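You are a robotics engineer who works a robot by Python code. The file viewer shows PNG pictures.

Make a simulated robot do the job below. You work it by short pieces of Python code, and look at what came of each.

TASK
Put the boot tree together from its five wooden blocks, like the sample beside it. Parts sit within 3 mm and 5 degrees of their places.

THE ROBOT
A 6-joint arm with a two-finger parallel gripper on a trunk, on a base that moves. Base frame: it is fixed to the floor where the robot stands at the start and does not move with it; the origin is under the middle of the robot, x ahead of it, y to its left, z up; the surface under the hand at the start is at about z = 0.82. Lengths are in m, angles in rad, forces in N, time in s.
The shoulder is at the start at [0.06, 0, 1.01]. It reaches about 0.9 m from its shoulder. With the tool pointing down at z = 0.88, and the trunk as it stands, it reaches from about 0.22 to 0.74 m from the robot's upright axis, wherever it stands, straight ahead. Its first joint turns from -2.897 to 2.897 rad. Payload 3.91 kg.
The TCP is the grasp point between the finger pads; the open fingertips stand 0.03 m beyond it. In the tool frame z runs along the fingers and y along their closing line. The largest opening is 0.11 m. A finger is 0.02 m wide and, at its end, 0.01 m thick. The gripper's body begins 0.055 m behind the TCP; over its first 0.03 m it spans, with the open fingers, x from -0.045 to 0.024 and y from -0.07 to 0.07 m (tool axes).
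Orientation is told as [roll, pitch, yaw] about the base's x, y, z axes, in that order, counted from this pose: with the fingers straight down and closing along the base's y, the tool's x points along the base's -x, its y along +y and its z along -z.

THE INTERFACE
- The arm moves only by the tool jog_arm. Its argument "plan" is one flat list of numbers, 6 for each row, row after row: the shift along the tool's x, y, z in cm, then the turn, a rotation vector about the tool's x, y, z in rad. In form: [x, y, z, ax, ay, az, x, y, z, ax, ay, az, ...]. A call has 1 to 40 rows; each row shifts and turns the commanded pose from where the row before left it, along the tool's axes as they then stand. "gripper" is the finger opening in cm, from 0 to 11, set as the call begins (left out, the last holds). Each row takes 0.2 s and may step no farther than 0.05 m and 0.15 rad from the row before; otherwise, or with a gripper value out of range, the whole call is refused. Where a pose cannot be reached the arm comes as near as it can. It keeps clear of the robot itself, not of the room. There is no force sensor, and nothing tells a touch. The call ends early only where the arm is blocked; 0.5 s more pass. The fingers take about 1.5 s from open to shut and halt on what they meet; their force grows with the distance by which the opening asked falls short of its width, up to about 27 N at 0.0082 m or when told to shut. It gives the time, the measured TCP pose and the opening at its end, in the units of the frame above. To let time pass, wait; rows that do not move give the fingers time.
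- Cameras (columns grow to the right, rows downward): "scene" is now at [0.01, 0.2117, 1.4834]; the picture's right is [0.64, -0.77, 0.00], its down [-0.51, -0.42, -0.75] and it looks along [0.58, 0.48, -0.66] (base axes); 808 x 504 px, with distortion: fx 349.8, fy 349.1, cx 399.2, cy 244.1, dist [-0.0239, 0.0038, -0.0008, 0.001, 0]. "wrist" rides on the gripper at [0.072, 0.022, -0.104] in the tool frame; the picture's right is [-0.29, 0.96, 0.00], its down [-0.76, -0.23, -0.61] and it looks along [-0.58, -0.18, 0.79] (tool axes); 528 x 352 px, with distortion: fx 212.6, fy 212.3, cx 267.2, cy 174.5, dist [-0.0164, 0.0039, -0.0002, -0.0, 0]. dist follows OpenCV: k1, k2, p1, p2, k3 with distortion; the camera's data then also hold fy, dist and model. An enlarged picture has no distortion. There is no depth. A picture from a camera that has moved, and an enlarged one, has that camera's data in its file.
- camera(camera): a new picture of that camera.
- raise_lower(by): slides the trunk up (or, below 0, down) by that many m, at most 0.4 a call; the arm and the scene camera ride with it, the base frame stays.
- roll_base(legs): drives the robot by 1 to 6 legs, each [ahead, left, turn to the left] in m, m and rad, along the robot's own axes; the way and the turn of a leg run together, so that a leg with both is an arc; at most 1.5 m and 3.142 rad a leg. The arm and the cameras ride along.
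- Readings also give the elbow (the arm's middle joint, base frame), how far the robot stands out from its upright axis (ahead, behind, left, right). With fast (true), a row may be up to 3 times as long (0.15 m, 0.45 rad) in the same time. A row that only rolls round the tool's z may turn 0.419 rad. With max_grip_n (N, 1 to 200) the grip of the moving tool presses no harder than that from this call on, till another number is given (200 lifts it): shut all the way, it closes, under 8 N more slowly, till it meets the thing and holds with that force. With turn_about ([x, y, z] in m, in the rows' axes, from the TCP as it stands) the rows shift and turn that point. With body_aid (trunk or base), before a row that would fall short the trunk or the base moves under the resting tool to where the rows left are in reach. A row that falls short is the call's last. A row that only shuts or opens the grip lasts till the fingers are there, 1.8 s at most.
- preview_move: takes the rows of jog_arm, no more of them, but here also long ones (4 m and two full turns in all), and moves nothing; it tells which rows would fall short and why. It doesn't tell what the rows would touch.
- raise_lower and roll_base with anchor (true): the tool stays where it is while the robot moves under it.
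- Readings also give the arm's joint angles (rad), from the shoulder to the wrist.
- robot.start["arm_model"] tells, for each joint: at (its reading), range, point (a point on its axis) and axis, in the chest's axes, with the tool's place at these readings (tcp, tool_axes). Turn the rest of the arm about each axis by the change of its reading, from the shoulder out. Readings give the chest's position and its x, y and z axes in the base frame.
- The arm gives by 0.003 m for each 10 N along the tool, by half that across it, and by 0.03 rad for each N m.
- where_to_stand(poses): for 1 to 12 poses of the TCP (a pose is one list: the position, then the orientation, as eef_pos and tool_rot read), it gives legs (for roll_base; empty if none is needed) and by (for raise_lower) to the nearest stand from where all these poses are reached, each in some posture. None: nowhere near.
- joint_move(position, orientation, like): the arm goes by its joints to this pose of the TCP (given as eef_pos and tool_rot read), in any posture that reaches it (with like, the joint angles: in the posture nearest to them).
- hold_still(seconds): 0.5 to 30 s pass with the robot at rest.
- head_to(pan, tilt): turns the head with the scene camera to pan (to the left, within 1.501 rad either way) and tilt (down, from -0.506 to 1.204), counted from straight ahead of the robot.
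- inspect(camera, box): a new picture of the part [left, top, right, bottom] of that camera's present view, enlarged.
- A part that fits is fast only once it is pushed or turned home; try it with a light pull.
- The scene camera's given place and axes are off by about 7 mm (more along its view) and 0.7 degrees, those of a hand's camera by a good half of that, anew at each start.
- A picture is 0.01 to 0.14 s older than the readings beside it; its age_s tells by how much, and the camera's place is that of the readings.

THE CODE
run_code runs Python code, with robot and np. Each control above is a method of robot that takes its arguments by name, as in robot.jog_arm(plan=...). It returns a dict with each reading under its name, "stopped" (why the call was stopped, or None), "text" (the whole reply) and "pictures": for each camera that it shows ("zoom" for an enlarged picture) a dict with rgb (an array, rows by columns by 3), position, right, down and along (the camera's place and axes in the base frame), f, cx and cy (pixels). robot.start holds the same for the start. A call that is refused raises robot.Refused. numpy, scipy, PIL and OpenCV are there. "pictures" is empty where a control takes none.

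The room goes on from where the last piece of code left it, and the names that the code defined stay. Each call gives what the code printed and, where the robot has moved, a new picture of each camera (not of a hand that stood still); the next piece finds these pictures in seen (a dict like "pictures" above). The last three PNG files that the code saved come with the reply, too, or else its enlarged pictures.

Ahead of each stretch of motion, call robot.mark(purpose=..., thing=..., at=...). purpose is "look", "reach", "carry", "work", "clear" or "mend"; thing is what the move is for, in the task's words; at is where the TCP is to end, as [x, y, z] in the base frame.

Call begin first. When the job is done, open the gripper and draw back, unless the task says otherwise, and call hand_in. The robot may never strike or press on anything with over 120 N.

Request:
begin()

```text
The code runs in /workdir/runs/start0.
t: 0.0
eef_pos: [0.3944, 0.1523, 1.1199]
tool_rot: [0.0, 0.0, 0.002]
finger_gap: 0.11
joint angles: [-0.424, 0.173, 0.0, 1.452, 0.0, 1.517, 0.424]
elbow: [0.0897, 0.0128, 1.3748]
trunk travel left (down, up): [-0.45, 0.14]
robot x, y, heading: [0.001, 0.0006, 0.003]
stands out: [0.446, 0.296, 0.296, 0.296]
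chest position: [0.0008, -0.0001, 1.0088]
chest axes: [[1.0, 0.0, -0.0003], [0.0, 1.0, -0.0007], [0.0003, 0.0007, 1.0]]
head pan, tilt: [0.693, 0.717]
at 0 s; pictures: scene, wrist
```

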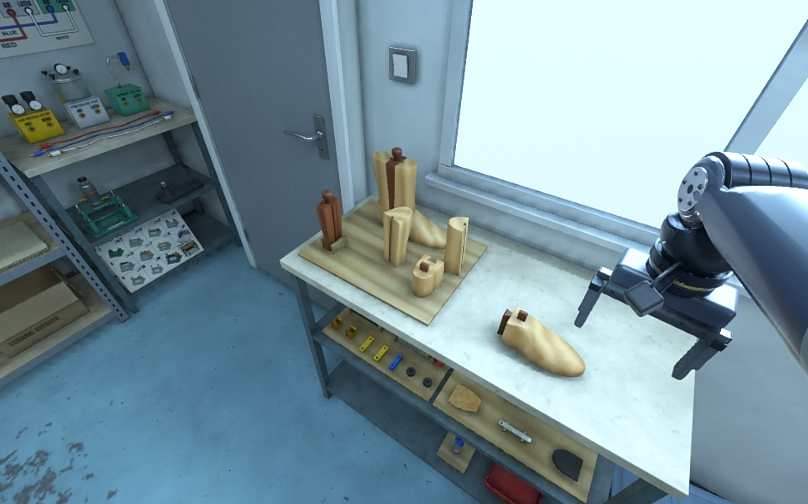

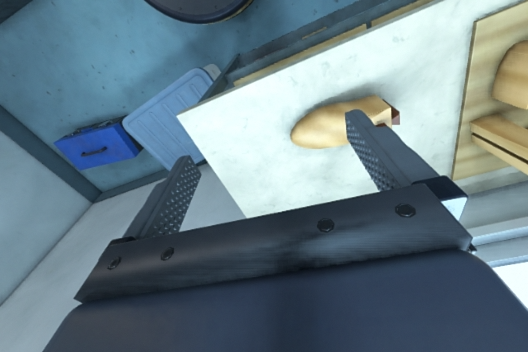

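```python
print(robot.start.keys())
print(robot.start['arm_model'])
for k,v in robot.start['pictures'].items():
    print(k,{a:b for a,b in v.items() if a!='rgb'})
r=robot.inspect(camera='scene',box=[290,130,510,330])
print(r['text'])
print({a:b for a,b in r['pictures']['zoom'].items() if a!='rgb'}, r['pictures']['zoom']['rgb'].shape)
r2=robot.inspect(camera='scene',box=[480,285,600,390])
```

```text
dict_keys(['stopped', 'text', 't', 'eef_pos', 'tool_rot', 'finger_gap', 'joint angles', 'elbow', 'trunk travel left (down, up)', 'robot x, y, heading', 'stands out', 'chest position', 'chest axes', 'head pan, tilt', 'pictures', 'arm_model'])
{'at': [-0.42429, 0.17279, 0.0, 1.45176, 0.0, 1.51704, 0.42394], 'range': [[-2.86234, 2.86234], [-1.46608, 2.05949], [0.0, 0.0], [0.03491, 2.6529], [-2.86234, 2.86234], [-2.00713, 2.00713], [-3.00197, 3.00197]], 'point': [[0.0598, -0.0006, -0.1655], [0.0597, -0.0007, 0.0002], [0.0768, 0.0069, 0.1078], [0.0897, 0.0126, 0.3639], [0.1861, 0.0562, 0.3283], [0.394, 0.1501, 0.3161], [0.394, 0.1502, 0.2461]], 'axis': [[0.0003, 0.0007, -1.0], [-0.4117, 0.9113, 0.0005], [0.0, 0.0, 0.0], [-0.4117, 0.9113, 0.0005], [0.91, 0.4112, -0.0532], [-0.4117, 0.9113, 0.0005], [0.0003, 0.0007, -1.0]], 'slides': [False, False, False, False, False, False, False], 'tcp': [0.3941, 0.1503, 0.1111], 'tool_axes': [[-1.0, -0.0004, -0.0003], [-0.0004, 1.0, 0.0007], [0.0003, 0.0007, -1.0]]}
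scene {'position': array([0.01  , 0.2117, 1.4834]), 'right': array([ 6.390e-01, -7.692e-01,  4.000e-04]), 'down': array([-0.5054, -0.4203, -0.7536]), 'along': array([ 0.5798,  0.4814, -0.6573]), 'f': 349.8, 'cx': 399.2, 'cy': 244.1, 'fy': 349.1, 'dist': array([-0.0239,  0.0038, -0.0008,  0.001 ,  0.    ]), 'model': 'radial', 'age_s': 0.014}
wrist {'position': array([0.3225, 0.1739, 1.2244]), 'right': array([ 2.881e-01,  9.576e-01, -4.000e-04]), 'down': array([ 0.7606, -0.2286,  0.6076]), 'along': array([ 0.5818, -0.1754, -0.7943]), 'f': 212.6, 'cx': 267.2, 'cy': 174.5, 'fy': 212.3, 'dist': array([-0.0164,  0.0039, -0.0002, -0.    ,  0.    ]), 'model': 'radial', 'age_s': 0.042}
2.52 times; it has an f, cx and cy of its own
{'position': array([0.01  , 0.2117, 1.4834]), 'right': array([ 6.390e-01, -7.692e-01,  4.000e-04]), 'down': array([-0.5054, -0.4203, -0.7536]), 'along': array([ 0.5798,  0.4814, -0.6573]), 'f': 880.3, 'cx': 402.3, 'cy': 288.8, 'age_s': 0.014} (507, 808, 3)
at 0 s; pictures: 002_zoom.png, 003_zoom.png
```

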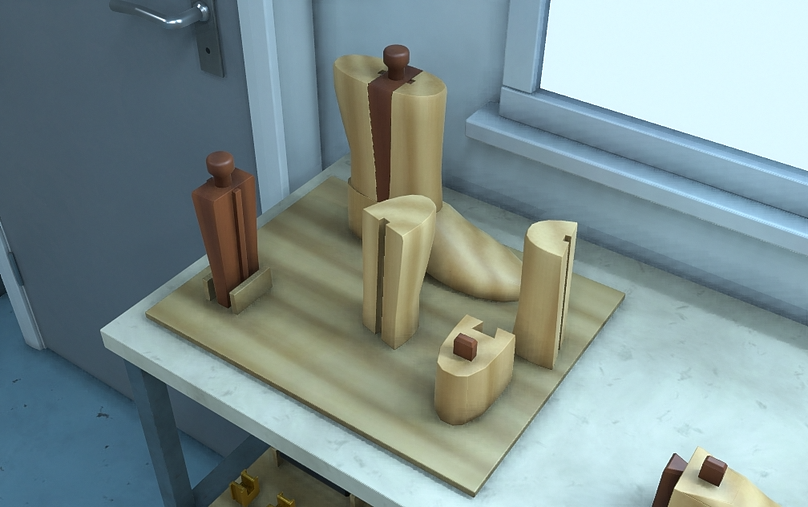

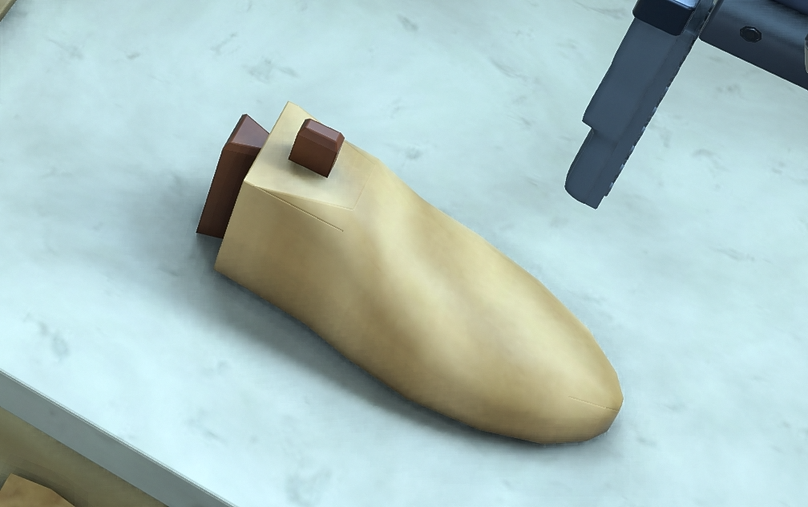

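```python
Z={}
def zoom(name,box,cam='scene'):
    r=robot.inspect(camera=cam,box=box)
    Z[name]=r['pictures']['zoom']
    print(name,r['text'],Z[name]['f'],Z[name]['cx'],Z[name]['cy'])
    return Z[name]
zoom('sample',[350,140,460,255])
zoom('heel',[390,245,470,305])
zoom('calf',[360,200,440,272])
```

```text
sample 4.39 times; it has an f, cx and cy of its own 1535.4 378.6 458.5
heel 8.41 times; it has an f, cx and cy of its own 2941.4 144.4 -7.3
calf 7.02 times; it has an f, cx and cy of its own 2454.1 398.4 310.3
at 0 s; pictures: 004_zoom.png, 005_zoom.png, 006_zoom.png
```

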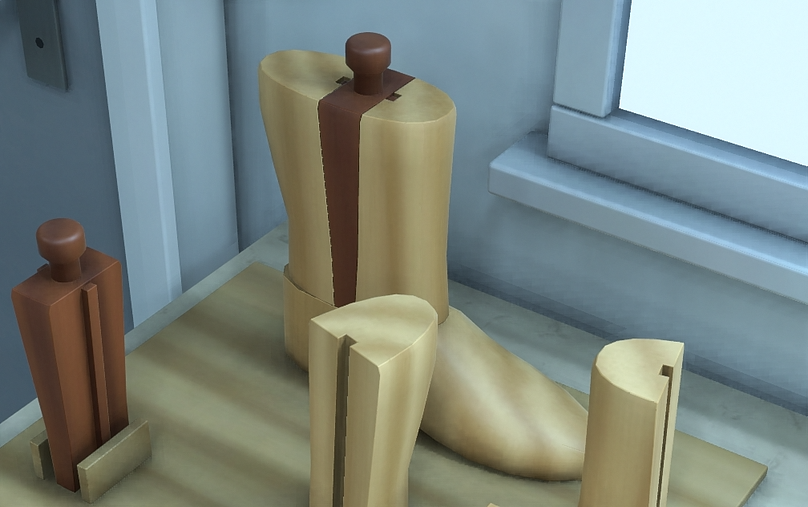

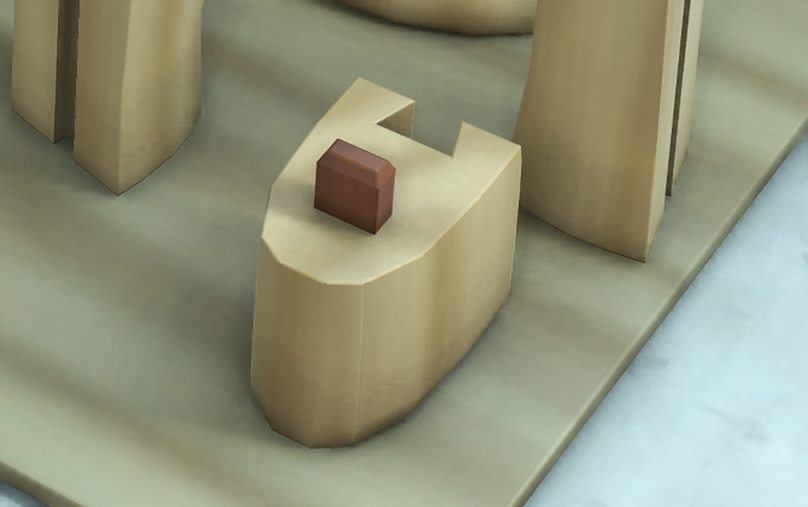

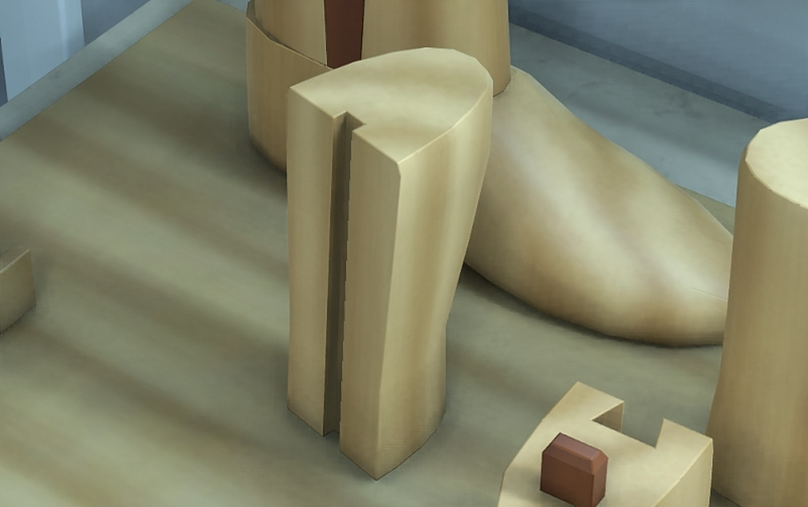

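```python
zoom('shin',[420,208,500,282])
zoom('key',[295,185,365,260])
zoom('foot',[490,298,550,350])
```

```text
shin 6.82 times; it has an f, cx and cy of its own 2385.8 -11.4 247.0
key 6.72 times; it has an f, cx and cy of its own 2350.4 870.3 398.9
foot 9.62 times; it has an f, cx and cy of its own 3364.3 -762.9 -520.8
at 0 s; pictures: 007_zoom.png, 008_zoom.png, 009_zoom.png
```

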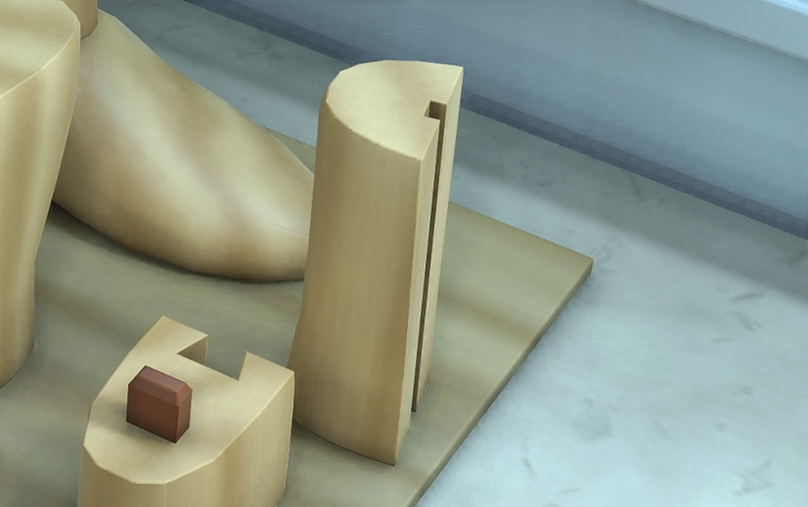

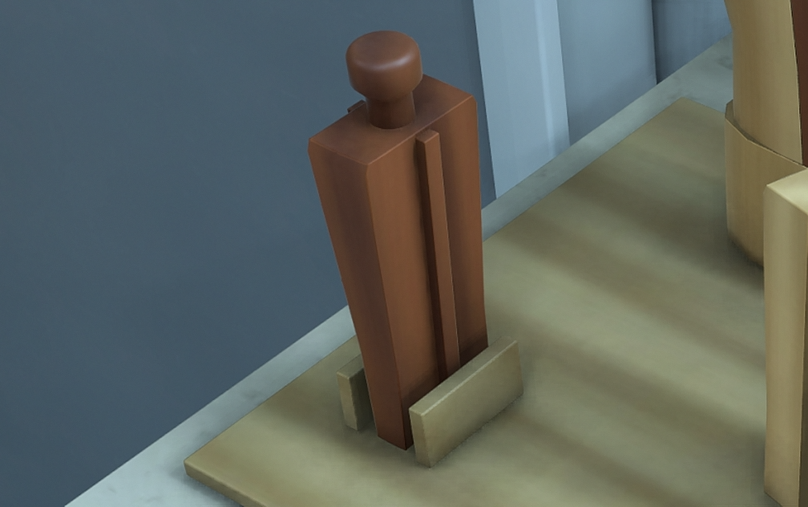

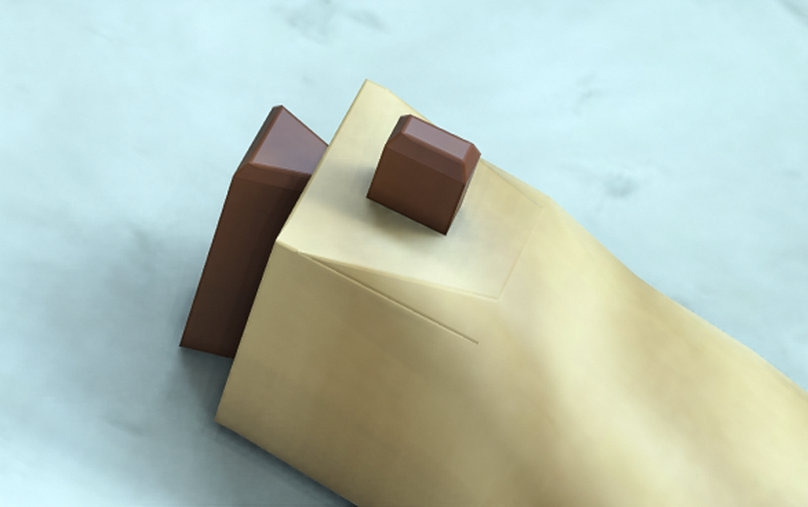

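```python
import cv2, pickle
from PIL import Image
def ray(p,u,v):
    if 'dist' in p and p.get('dist') is not None:
        K=np.array([[p['f'],0,p['cx']],[0,p.get('fy',p['f']),p['cy']],[0,0,1.]])
        x,y=cv2.undistortPoints(np.array([[[u,v]]],float),K,np.array(p['dist'],float))[0,0]
    else:
        x=(u-p['cx'])/p['f']; y=(v-p['cy'])/p['f']
    d=np.array(p['along'])+x*np.array(p['right'])+y*np.array(p['down'])
    return np.array(p['position'],float), d/np.linalg.norm(d)
def onz(p,u,v,z):
    o,d=ray(p,u,v); return o+d*(z-o[2])/d[2]
def proj(p,X):
    X=np.atleast_2d(X)-np.array(p['position'])
    c=np.stack([X@p['right'],X@p['down'],X@p['along']],1)
    x=c[:,0]/c[:,2]; y=c[:,1]/c[:,2]
    if 'dist' in p and p.get('dist') is not None:
        k1,k2,p1,p2,k3=p['dist']; r2=x*x+y*y; g=1+k1*r2+k2*r2*r2+k3*r2**3
        x,y=x*g+2*p1*x*y+p2*(r2+2*x*x), y*g+p1*(r2+2*y*y)+2*p2*x*y
    return np.stack([p['cx']+p['f']*x,p['cy']+p.get('fy',p['f'])*y],1)
def tri(obs):
    A=np.zeros((3,3));b=np.zeros(3)
    for p,u,v in obs:
        o,d=ray(p,u,v); M=np.eye(3)-np.outer(d,d); A+=M; b+=M@o
    X=np.linalg.solve(A,b)
    return X,[np.linalg.norm(np.cross(X-ray(p,u,v)[0],ray(p,u,v)[1])) for p,u,v in obs]
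def height(p,base,u,v):
    o,d=ray(p,u,v); t=((base[:2]-o[:2])@d[:2])/(d[:2]@d[:2]); return o+t*d
np.set_printoptions(precision=4,suppress=True,linewidth=160)
S0=robot.start['pictures']['scene'];W0=robot.start['pictures']['wrist']
for n,(u,v) in dict(tabL=(280,260),tabR=(693,504),b1=(299,255),b2=(429,324),b3=(488,244),b4=(371,198),toe=(585,370)).items():
    print(n,onz(S0,u,v,.82))
p=Z['foot']; a=onz(p,217,421,.82);print('foot corner',a,height(p,a,277,241))
zt=height(p,a,277,241)[2]
for uv in [(277,241),(367,80),(367,197),(446,235),(498,298),(545,203)]: print(uv,onz(p,*uv,zt))
p=Z['heel']
for uv in [(360,78),(415,101),(376,124),(453,157),(462,122),(521,147),(315,205),(375,234),(393,212),(325,285)]: print('heel',uv,onz(p,*uv,zt+0.008))
p=Z['calf'];a=onz(p,377,479,.828);print('calf',a,onz(p,288,408,.828),height(p,a,399,163))
p=Z['shin'];a=onz(p,395,464,.828);print('shin',a,height(p,a,420,158))
p=Z['key'];a=onz(p,407,450,.828);print('key',a,onz(p,380,437,.828),height(p,a,368,165))
zoom('wfoot',[280,75,420,165],'wrist')
zoom('wboard',[420,0,528,200],'wrist')
```

```text
tabL [0.3341 0.9071 0.82  ]
tabR [ 0.4097 -0.0579  0.82  ]
b1 [0.3805 0.883  0.82  ]
b2 [0.4243 0.467  0.82  ]
b3 [0.7595 0.5006 0.82  ]
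b4 [0.7177 0.9241 0.82  ]
toe [0.5355 0.1522 0.82  ]
foot corner [0.4872 0.3185 0.82  ] [0.4871 0.3186 0.8875]
(277, 241) [0.4871 0.3186 0.8875]
(367, 80) [0.5399 0.3231 0.8875]
(367, 197) [0.5102 0.3089 0.8875]
(446, 235) [0.5117 0.2914 0.8875]
(498, 298) [0.5036 0.2761 0.8875]
(545, 203) [0.5333 0.2786 0.8875]
heel (360, 78) [0.5397 0.5691 0.8955]
heel (415, 101) [0.5421 0.5508 0.8955]
heel (376, 124) [0.5269 0.5538 0.8955]
heel (453, 157) [0.53   0.5288 0.8955]
heel (462, 122) [0.5435 0.5352 0.8955]
heel (521, 147) [0.5458 0.5162 0.8955]
heel (315, 205) [0.4894 0.5474 0.8955]
heel (375, 234) [0.4911 0.5278 0.8955]
heel (393, 212) [0.5012 0.529  0.8955]
heel (325, 285) [0.4667 0.5268 0.8955]
calf [0.5086 0.6361 0.828 ] [0.5163 0.6878 0.828 ] [0.5139 0.6298 0.9781]
shin [0.5904 0.4936 0.828 ] [0.5867 0.5008 0.9754]
key [0.4408 0.8186 0.828 ] [0.439  0.8333 0.828 ] [0.444  0.8163 0.9713]
wfoot 3.73 times; it has an f, cx and cy of its own 793.1 -47.8 382.4
wboard 1.74 times; it has an f, cx and cy of its own 369.7 54.2 308.8
at 0 s; pictures: 010_zoom.png, 011_zoom.png
```

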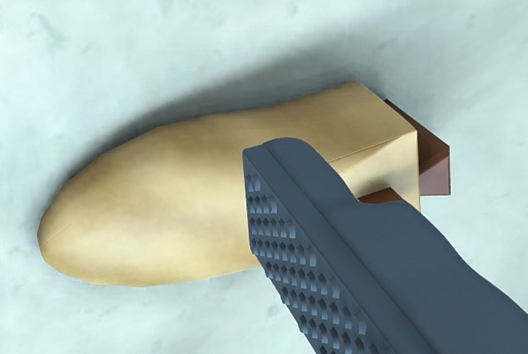

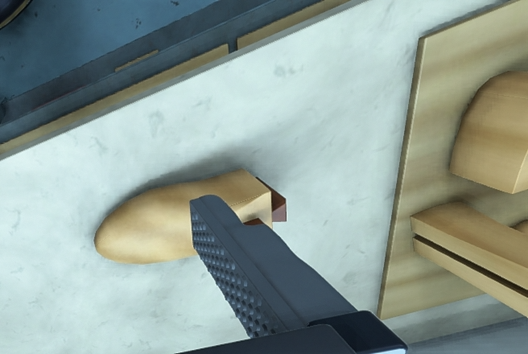

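```python
import os
ST={}
def mosaic(cam,box,k=6):
    """undistorted k-times picture of box, stitched from enlarged pictures"""
    W,H=(808,504) if cam=='scene' else (528,352)
    w,h=W/k,H/k
    l,t,rr,b=box
    nx=max(1,int(np.ceil((rr-l)/(w*0.9)))); ny=max(1,int(np.ceil((b-t)/(h*0.9))))
    xs=np.linspace(l,max(l,rr-w),nx); ys=np.linspace(t,max(t,b-h),ny)
    tiles=[]
    for y in ys:
        for x in xs:
            bx=[int(round(x)),int(round(y)),min(W,int(round(x))+int(w)),min(H,int(round(y))+int(h))]
            tiles.append(robot.inspect(camera=cam,box=bx)['pictures']['zoom'])
    f=tiles[0]['f']
    x0=min(-p['cx']/p['f'] for p in tiles); y0=min(-p['cy']/p['f'] for p in tiles)
    x1=max((p['rgb'].shape[1]-1-p['cx'])/p['f'] for p in tiles); y1=max((p['rgb'].shape[0]-1-p['cy'])/p['f'] for p in tiles)
    Wd,Hd=int((x1-x0)*f)+1,int((y1-y0)*f)+1
    acc=np.zeros((Hd,Wd,3),np.float32); wt=np.zeros((Hd,Wd),np.float32)
    cx,cy=-x0*f,-y0*f
    for p in tiles:
        s=f/p['f']; M=np.array([[s,0,cx-s*p['cx']],[0,s,cy-s*p['cy']]])
        hh,ww=p['rgb'].shape[:2]
        m=np.minimum(np.minimum(np.arange(hh),np.arange(hh)[::-1])[:,None],np.minimum(np.arange(ww),np.arange(ww)[::-1])[None,:]).astype(np.float32)+0.01
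        mm=cv2.warpAffine(m,M,(Wd,Hd)); acc+=cv2.warpAffine(p['rgb'].astype(np.float32),M,(Wd,Hd),flags=cv2.INTER_CUBIC,borderMode=cv2.BORDER_REPLICATE)*mm[...,None]; wt+=mm
    out={a:np.array(tiles[0][a]) for a in ['position','right','down','along']}
    out.update(f=f,cx=cx,cy=cy,rgb=np.clip(acc/np.maximum(wt,1e-6)[...,None],0,255).astype(np.uint8),cam=cam,n=len(tiles))
    return out
def save(p,name,box=None,s=1):
    im=p['rgb'] if isinstance(p,dict) else p
    if box: im=im[box[1]:box[3],box[0]:box[2]]
    if s!=1: im=cv2.resize(im,None,fx=s,fy=s,interpolation=cv2.INTER_CUBIC if s>1 else cv2.INTER_AREA)
    Image.fromarray(im).save(name+'.png')
import time
t0=time.time()
ST['s0']=mosaic('scene',[275,135,740,440])
print(ST['s0']['rgb'].shape,ST['s0']['n'],time.time()-t0)
ST['w0']=mosaic('wrist',[90,0,528,240],4)
print(ST['w0']['rgb'].shape,ST['w0']['n'],time.time()-t0)
RD={'0':{k:v for k,v in robot.start.items() if k!='pictures'}}
print(robot.where_to_stand(poses=[[0.51,0.35,0.89,0,0,-1.48],[0.51,0.33,1.22,0,0,0.09],[0.46,0.83,0.98,0,0,0.09],[0.6,0.52,0.97,0,0,0.1],[0.54,0.66,0.97,0,0,-1.7],[0.505,0.54,0.89,0,0,0.1]])['text'])
for uv in [(0,503),(200,503),(330,400),(400,503),(130,320),(0,385),(250,265)]: print(uv,onz(S0,*uv,0))
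save(ST['s0'],'s0',s=0.5);save(ST['w0'],'w0',s=0.6)
```

```text
(1873, 2839, 3) 20 35.76845598220825
(959, 1742, 3) 16 46.681570529937744
legs: [[0.075, 0.375, 0.0]]
by: 0.1
(0, 503) [-0.67    1.4925  0.    ]
(200, 503) [-0.2022  0.949   0.    ]
(330, 400) [0.3451 0.8753 0.    ]
(400, 503) [0.2532 0.4103 0.    ]
(130, 320) [-0.0482  1.9936  0.    ]
(0, 385) [-0.5773  2.0617  0.    ]
(250, 265) [0.5907 1.8704 0.    ]
at 0 s; pictures: scene, wrist, s0.png, w0.png
```

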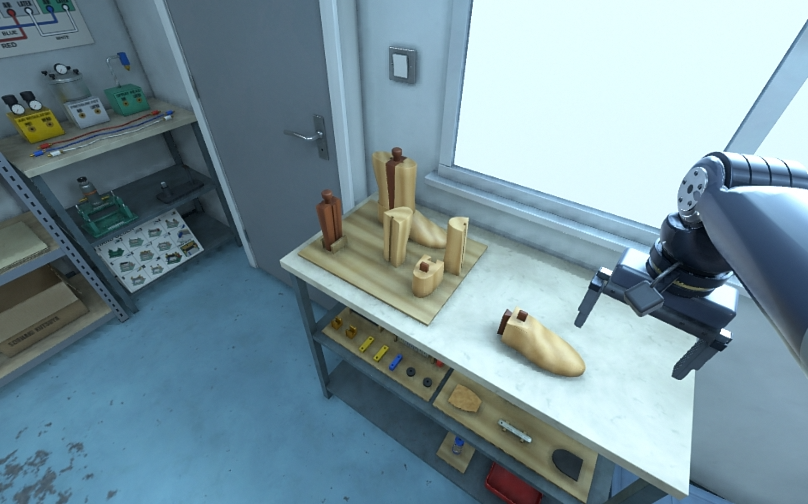

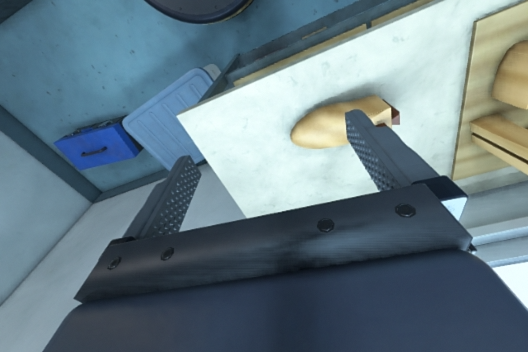

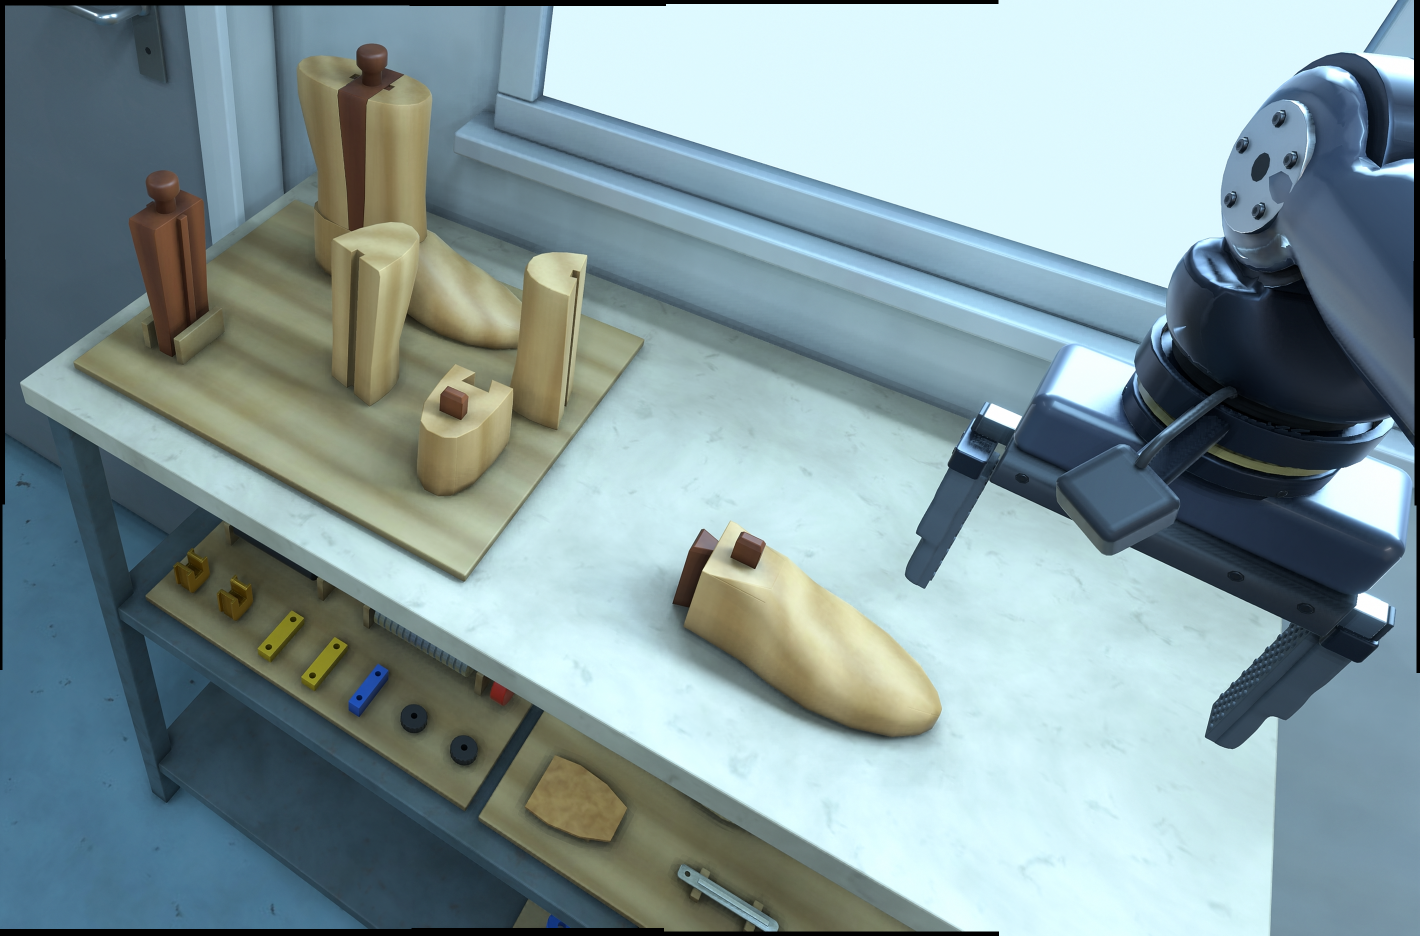

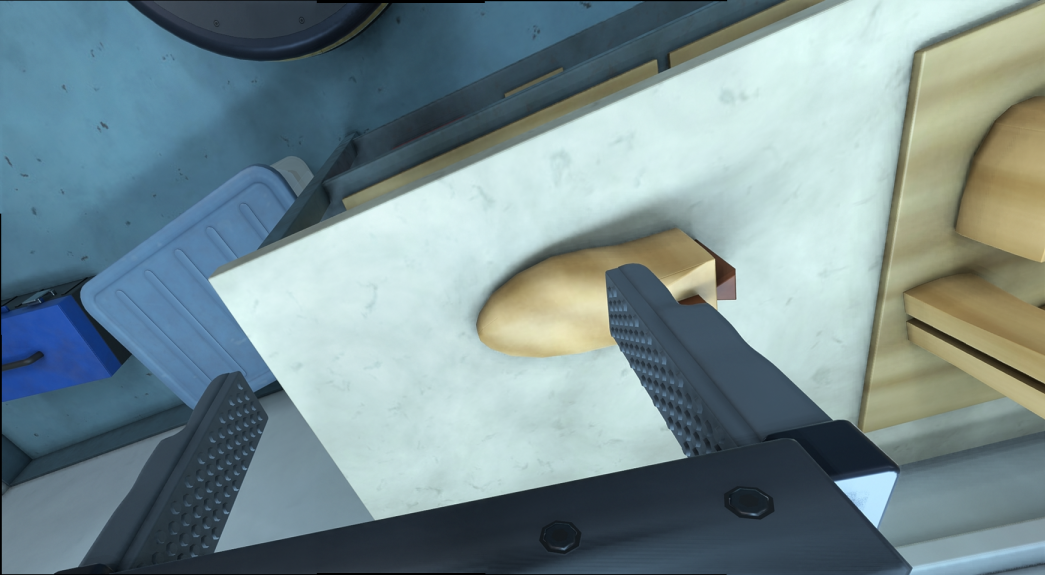

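```python
robot.mark(purpose='reach',thing='heel block',at=[0.505,0.54,0.89])
r=robot.roll_base(legs=[[0.0,0.42,0.0]],anchor=True)
print(r['text'])
r=robot.head_to(pan=-0.1,tilt=0.8)
print(r['text'])
RD['1']={k:v for k,v in r.items() if k!='pictures'}
for k,v in r['pictures'].items(): print(k,{a:b for a,b in v.items() if a!='rgb'})
```

```text
t: 8.8
eef_pos: [0.3942, 0.1451, 1.1201]
tool_rot: [0.0, 0.002, 0.002]
finger_gap: 0.11
joint angles: [0.677, 0.342, 0.0, 1.25, 0.0, 1.55, -0.677]
elbow: [0.131, 0.3535, 1.3622]
trunk travel left (down, up): [-0.45, 0.14]
robot x, y, heading: [0.0019, 0.4124, 0.0]
stands out: [0.449, 0.296, 0.296, 0.339]
chest position: [0.0007, 0.4124, 1.0098]
chest axes: [[1.0, 0.0001, -0.0004], [-0.0001, 1.0, 0.0001], [0.0004, -0.0001, 1.0]]
head pan, tilt: [0.693, 0.717]
t: 10.3
eef_pos: [0.3942, 0.145, 1.1202]
tool_rot: [0.0, 0.0, 0.002]
finger_gap: 0.11
joint angles: [0.675, 0.342, 0.0, 1.25, 0.0, 1.55, -0.677]
elbow: [0.131, 0.3535, 1.3622]
trunk travel left (down, up): [-0.45, 0.14]
robot x, y, heading: [0.0019, 0.4123, 0.0]
stands out: [0.449, 0.296, 0.296, 0.339]
chest position: [0.0007, 0.4123, 1.0098]
chest axes: [[1.0, 0.0001, -0.0004], [-0.0001, 1.0, 0.0001], [0.0004, -0.0001, 1.0]]
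head pan, tilt: [-0.098, 0.799]
at 10 s; pictures: scene, wrist
```

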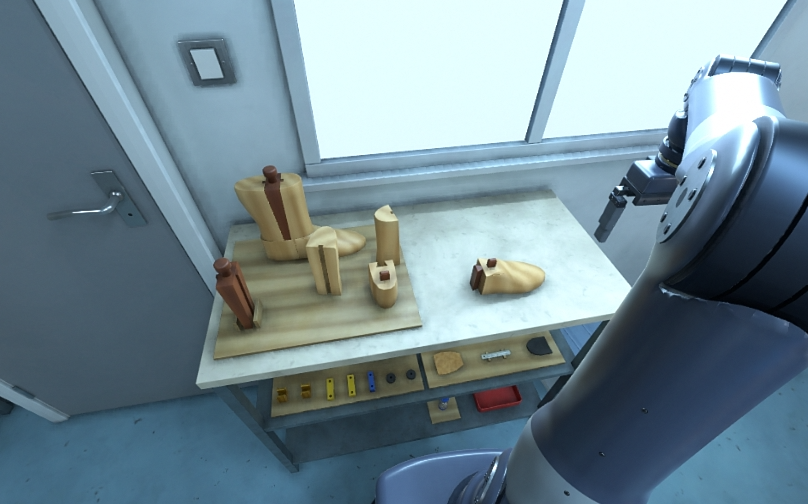

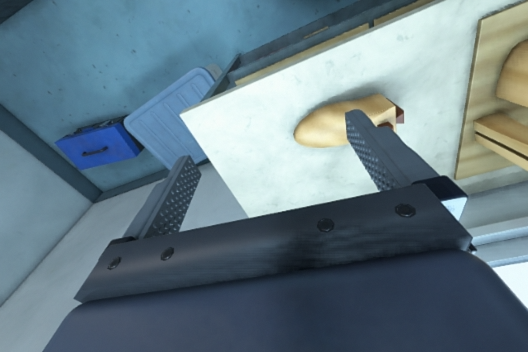

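```python
for k,v in seen.items(): print(k,{a:b for a,b in v.items() if a!='rgb'})
ST['s1']=mosaic('scene',[190,155,650,395])
print(ST['s1']['rgb'].shape,ST['s1']['f'],ST['s1']['cx'],ST['s1']['cy'])
save(ST['s1'],'s1a',box=[200,0,1150,700],s=1.4)
save(ST['s1'],'s1b',box=[650,250,1350,980],s=1.6)
save(ST['s1'],'s1c',box=[1620,560,2220,900],s=2)
```

```text
scene {'position': array([0.0265, 0.558 , 1.4763]), 'right': array([-0.0979, -0.9952,  0.    ]), 'down': array([-0.7137,  0.0703, -0.6969]), 'along': array([ 0.6936, -0.0682, -0.7172]), 'f': 349.8, 'cx': 399.2, 'cy': 244.1, 'fy': 349.1, 'dist': array([-0.0239,  0.0038, -0.0008,  0.001 ,  0.    ]), 'model': 'radial', 'age_s': 0.04}
wrist {'position': array([0.3232, 0.1656, 1.2256]), 'right': array([ 0.2887,  0.9574, -0.0006]), 'down': array([ 0.7614, -0.2293,  0.6064]), 'along': array([ 0.5804, -0.1755, -0.7952]), 'f': 212.6, 'cx': 267.2, 'cy': 174.5, 'fy': 212.3, 'dist': array([-0.0164,  0.0039, -0.0002, -0.    ,  0.    ]), 'model': 'radial', 'age_s': 0.035}
(1447, 2764, 3) 2074.5 1261.535291538799 535.5712389594092
at 10 s; pictures: s1a.png, s1b.png, s1c.png
```

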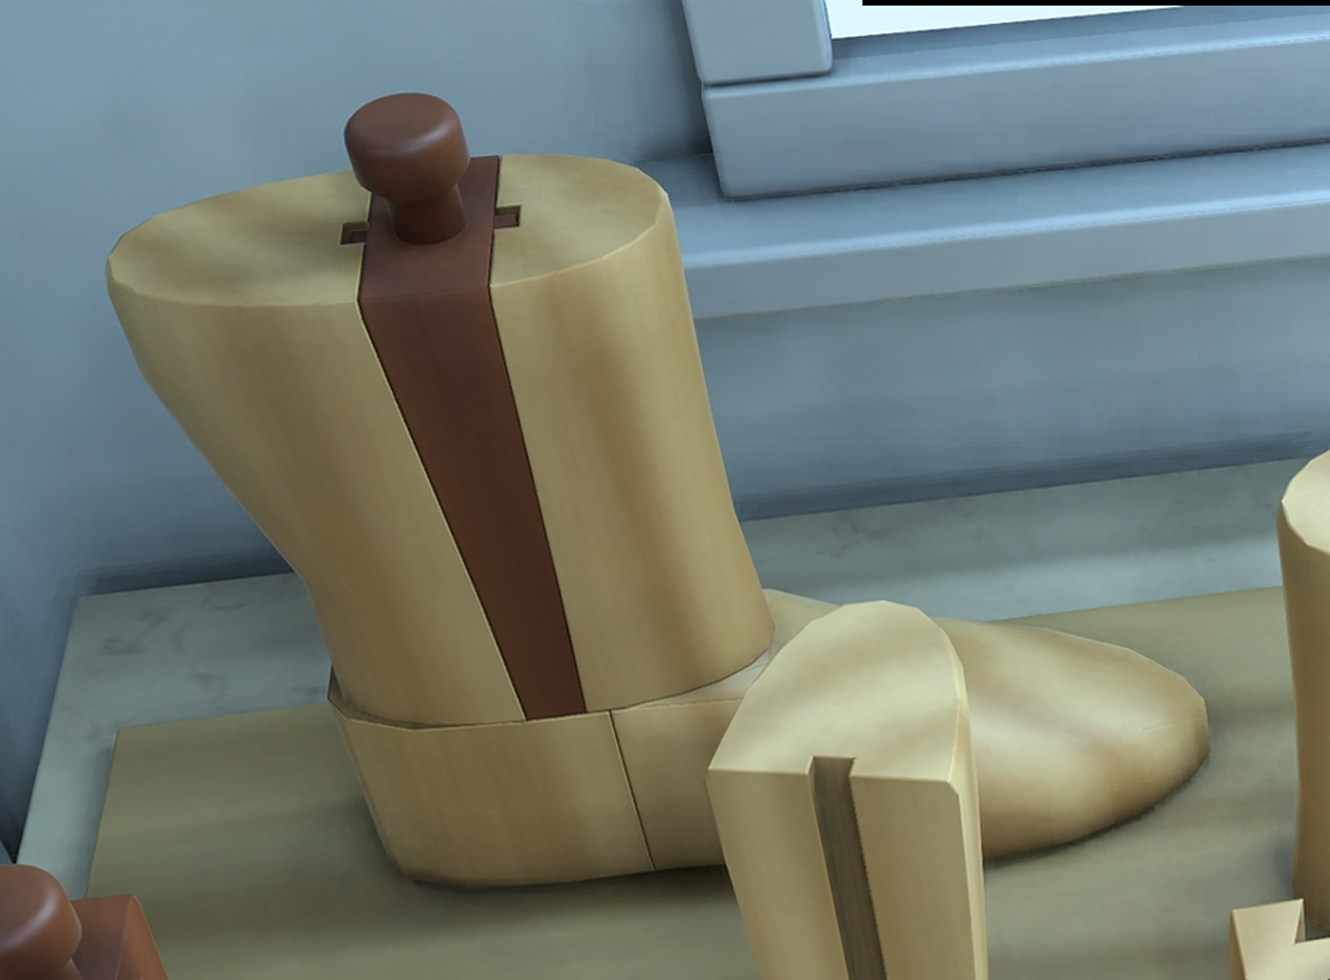

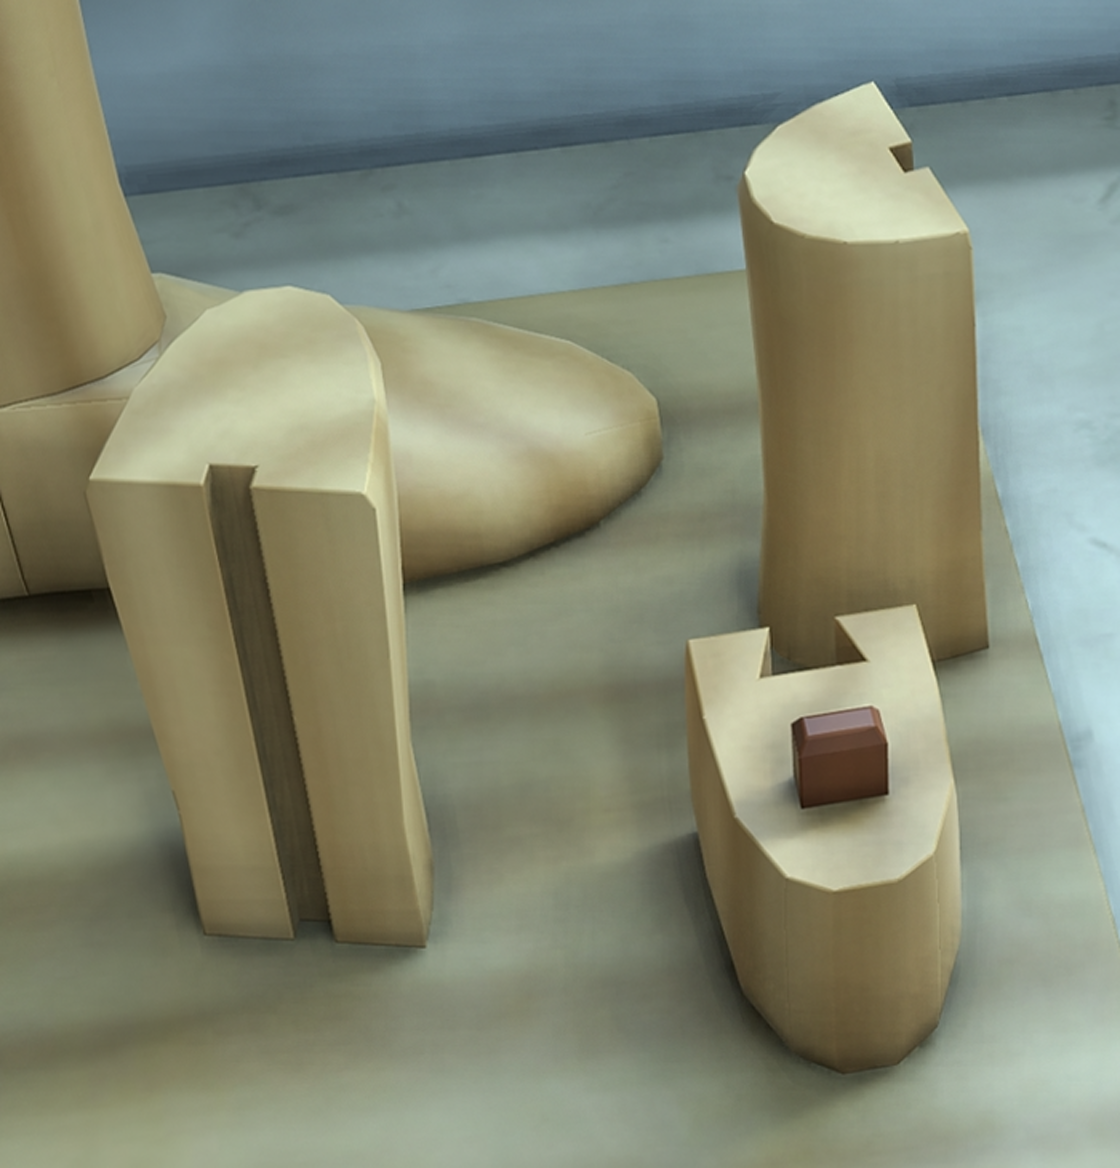

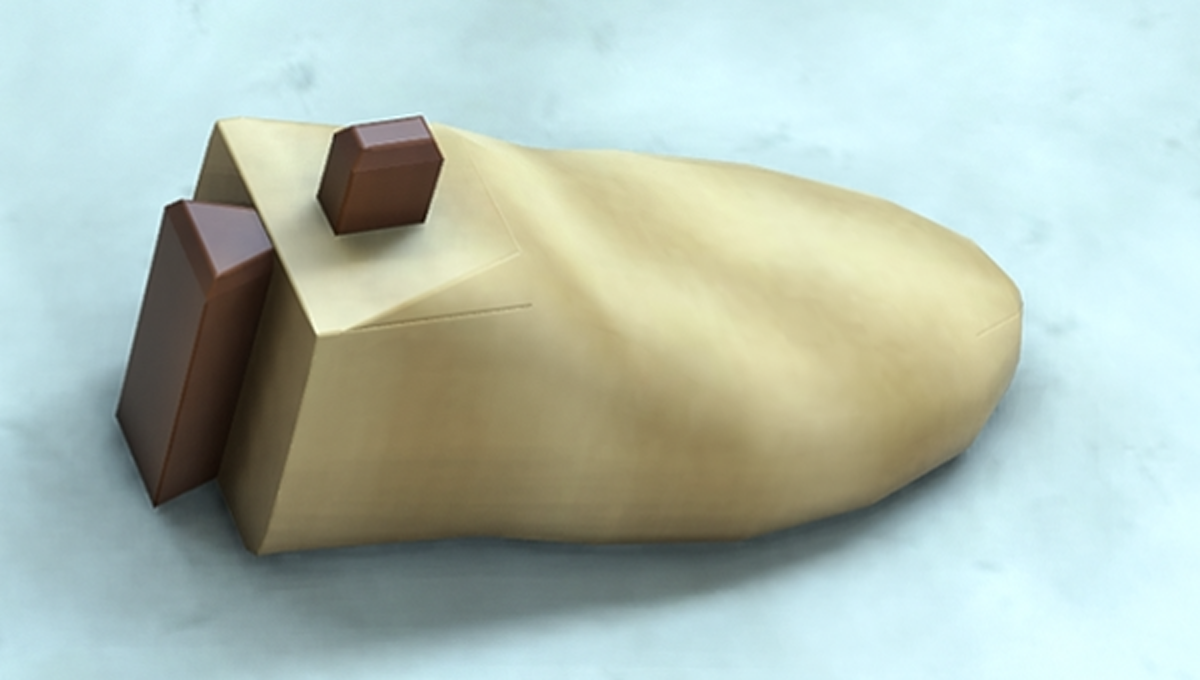

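```python
from scipy.spatial.transform import Rotation as Rot
from scipy.optimize import least_squares
ST['w1']=mosaic('wrist',[90,0,528,300],4)
def tableview(p,z,x0,x1,y0,y1,res=0.0005):
    xs=np.arange(x1,x0,-res); ys=np.arange(y1,y0,-res)
    X,Y=np.meshgrid(xs,ys,indexing='ij')
    P=np.stack([X.ravel(),Y.ravel(),np.full(X.size,z)],1)
    uv=proj(p,P).reshape(X.shape+(2,)).astype(np.float32)
    return cv2.remap(p['rgb'],uv[...,0],uv[...,1],cv2.INTER_CUBIC),xs,ys
ims=[tableview(ST[k],.82,0.33,0.85,-0.1,0.95,0.001)[0] for k in ['s0','s1','w0']]
save(np.concatenate(ims,0),'tv')
save(ST['s1'],'s1d',box=[50,560,500,1100],s=2)
save(ST['w1'],'w1',s=0.8)
```

```text
at 10 s; pictures: tv.png, s1d.png, w1.png
```

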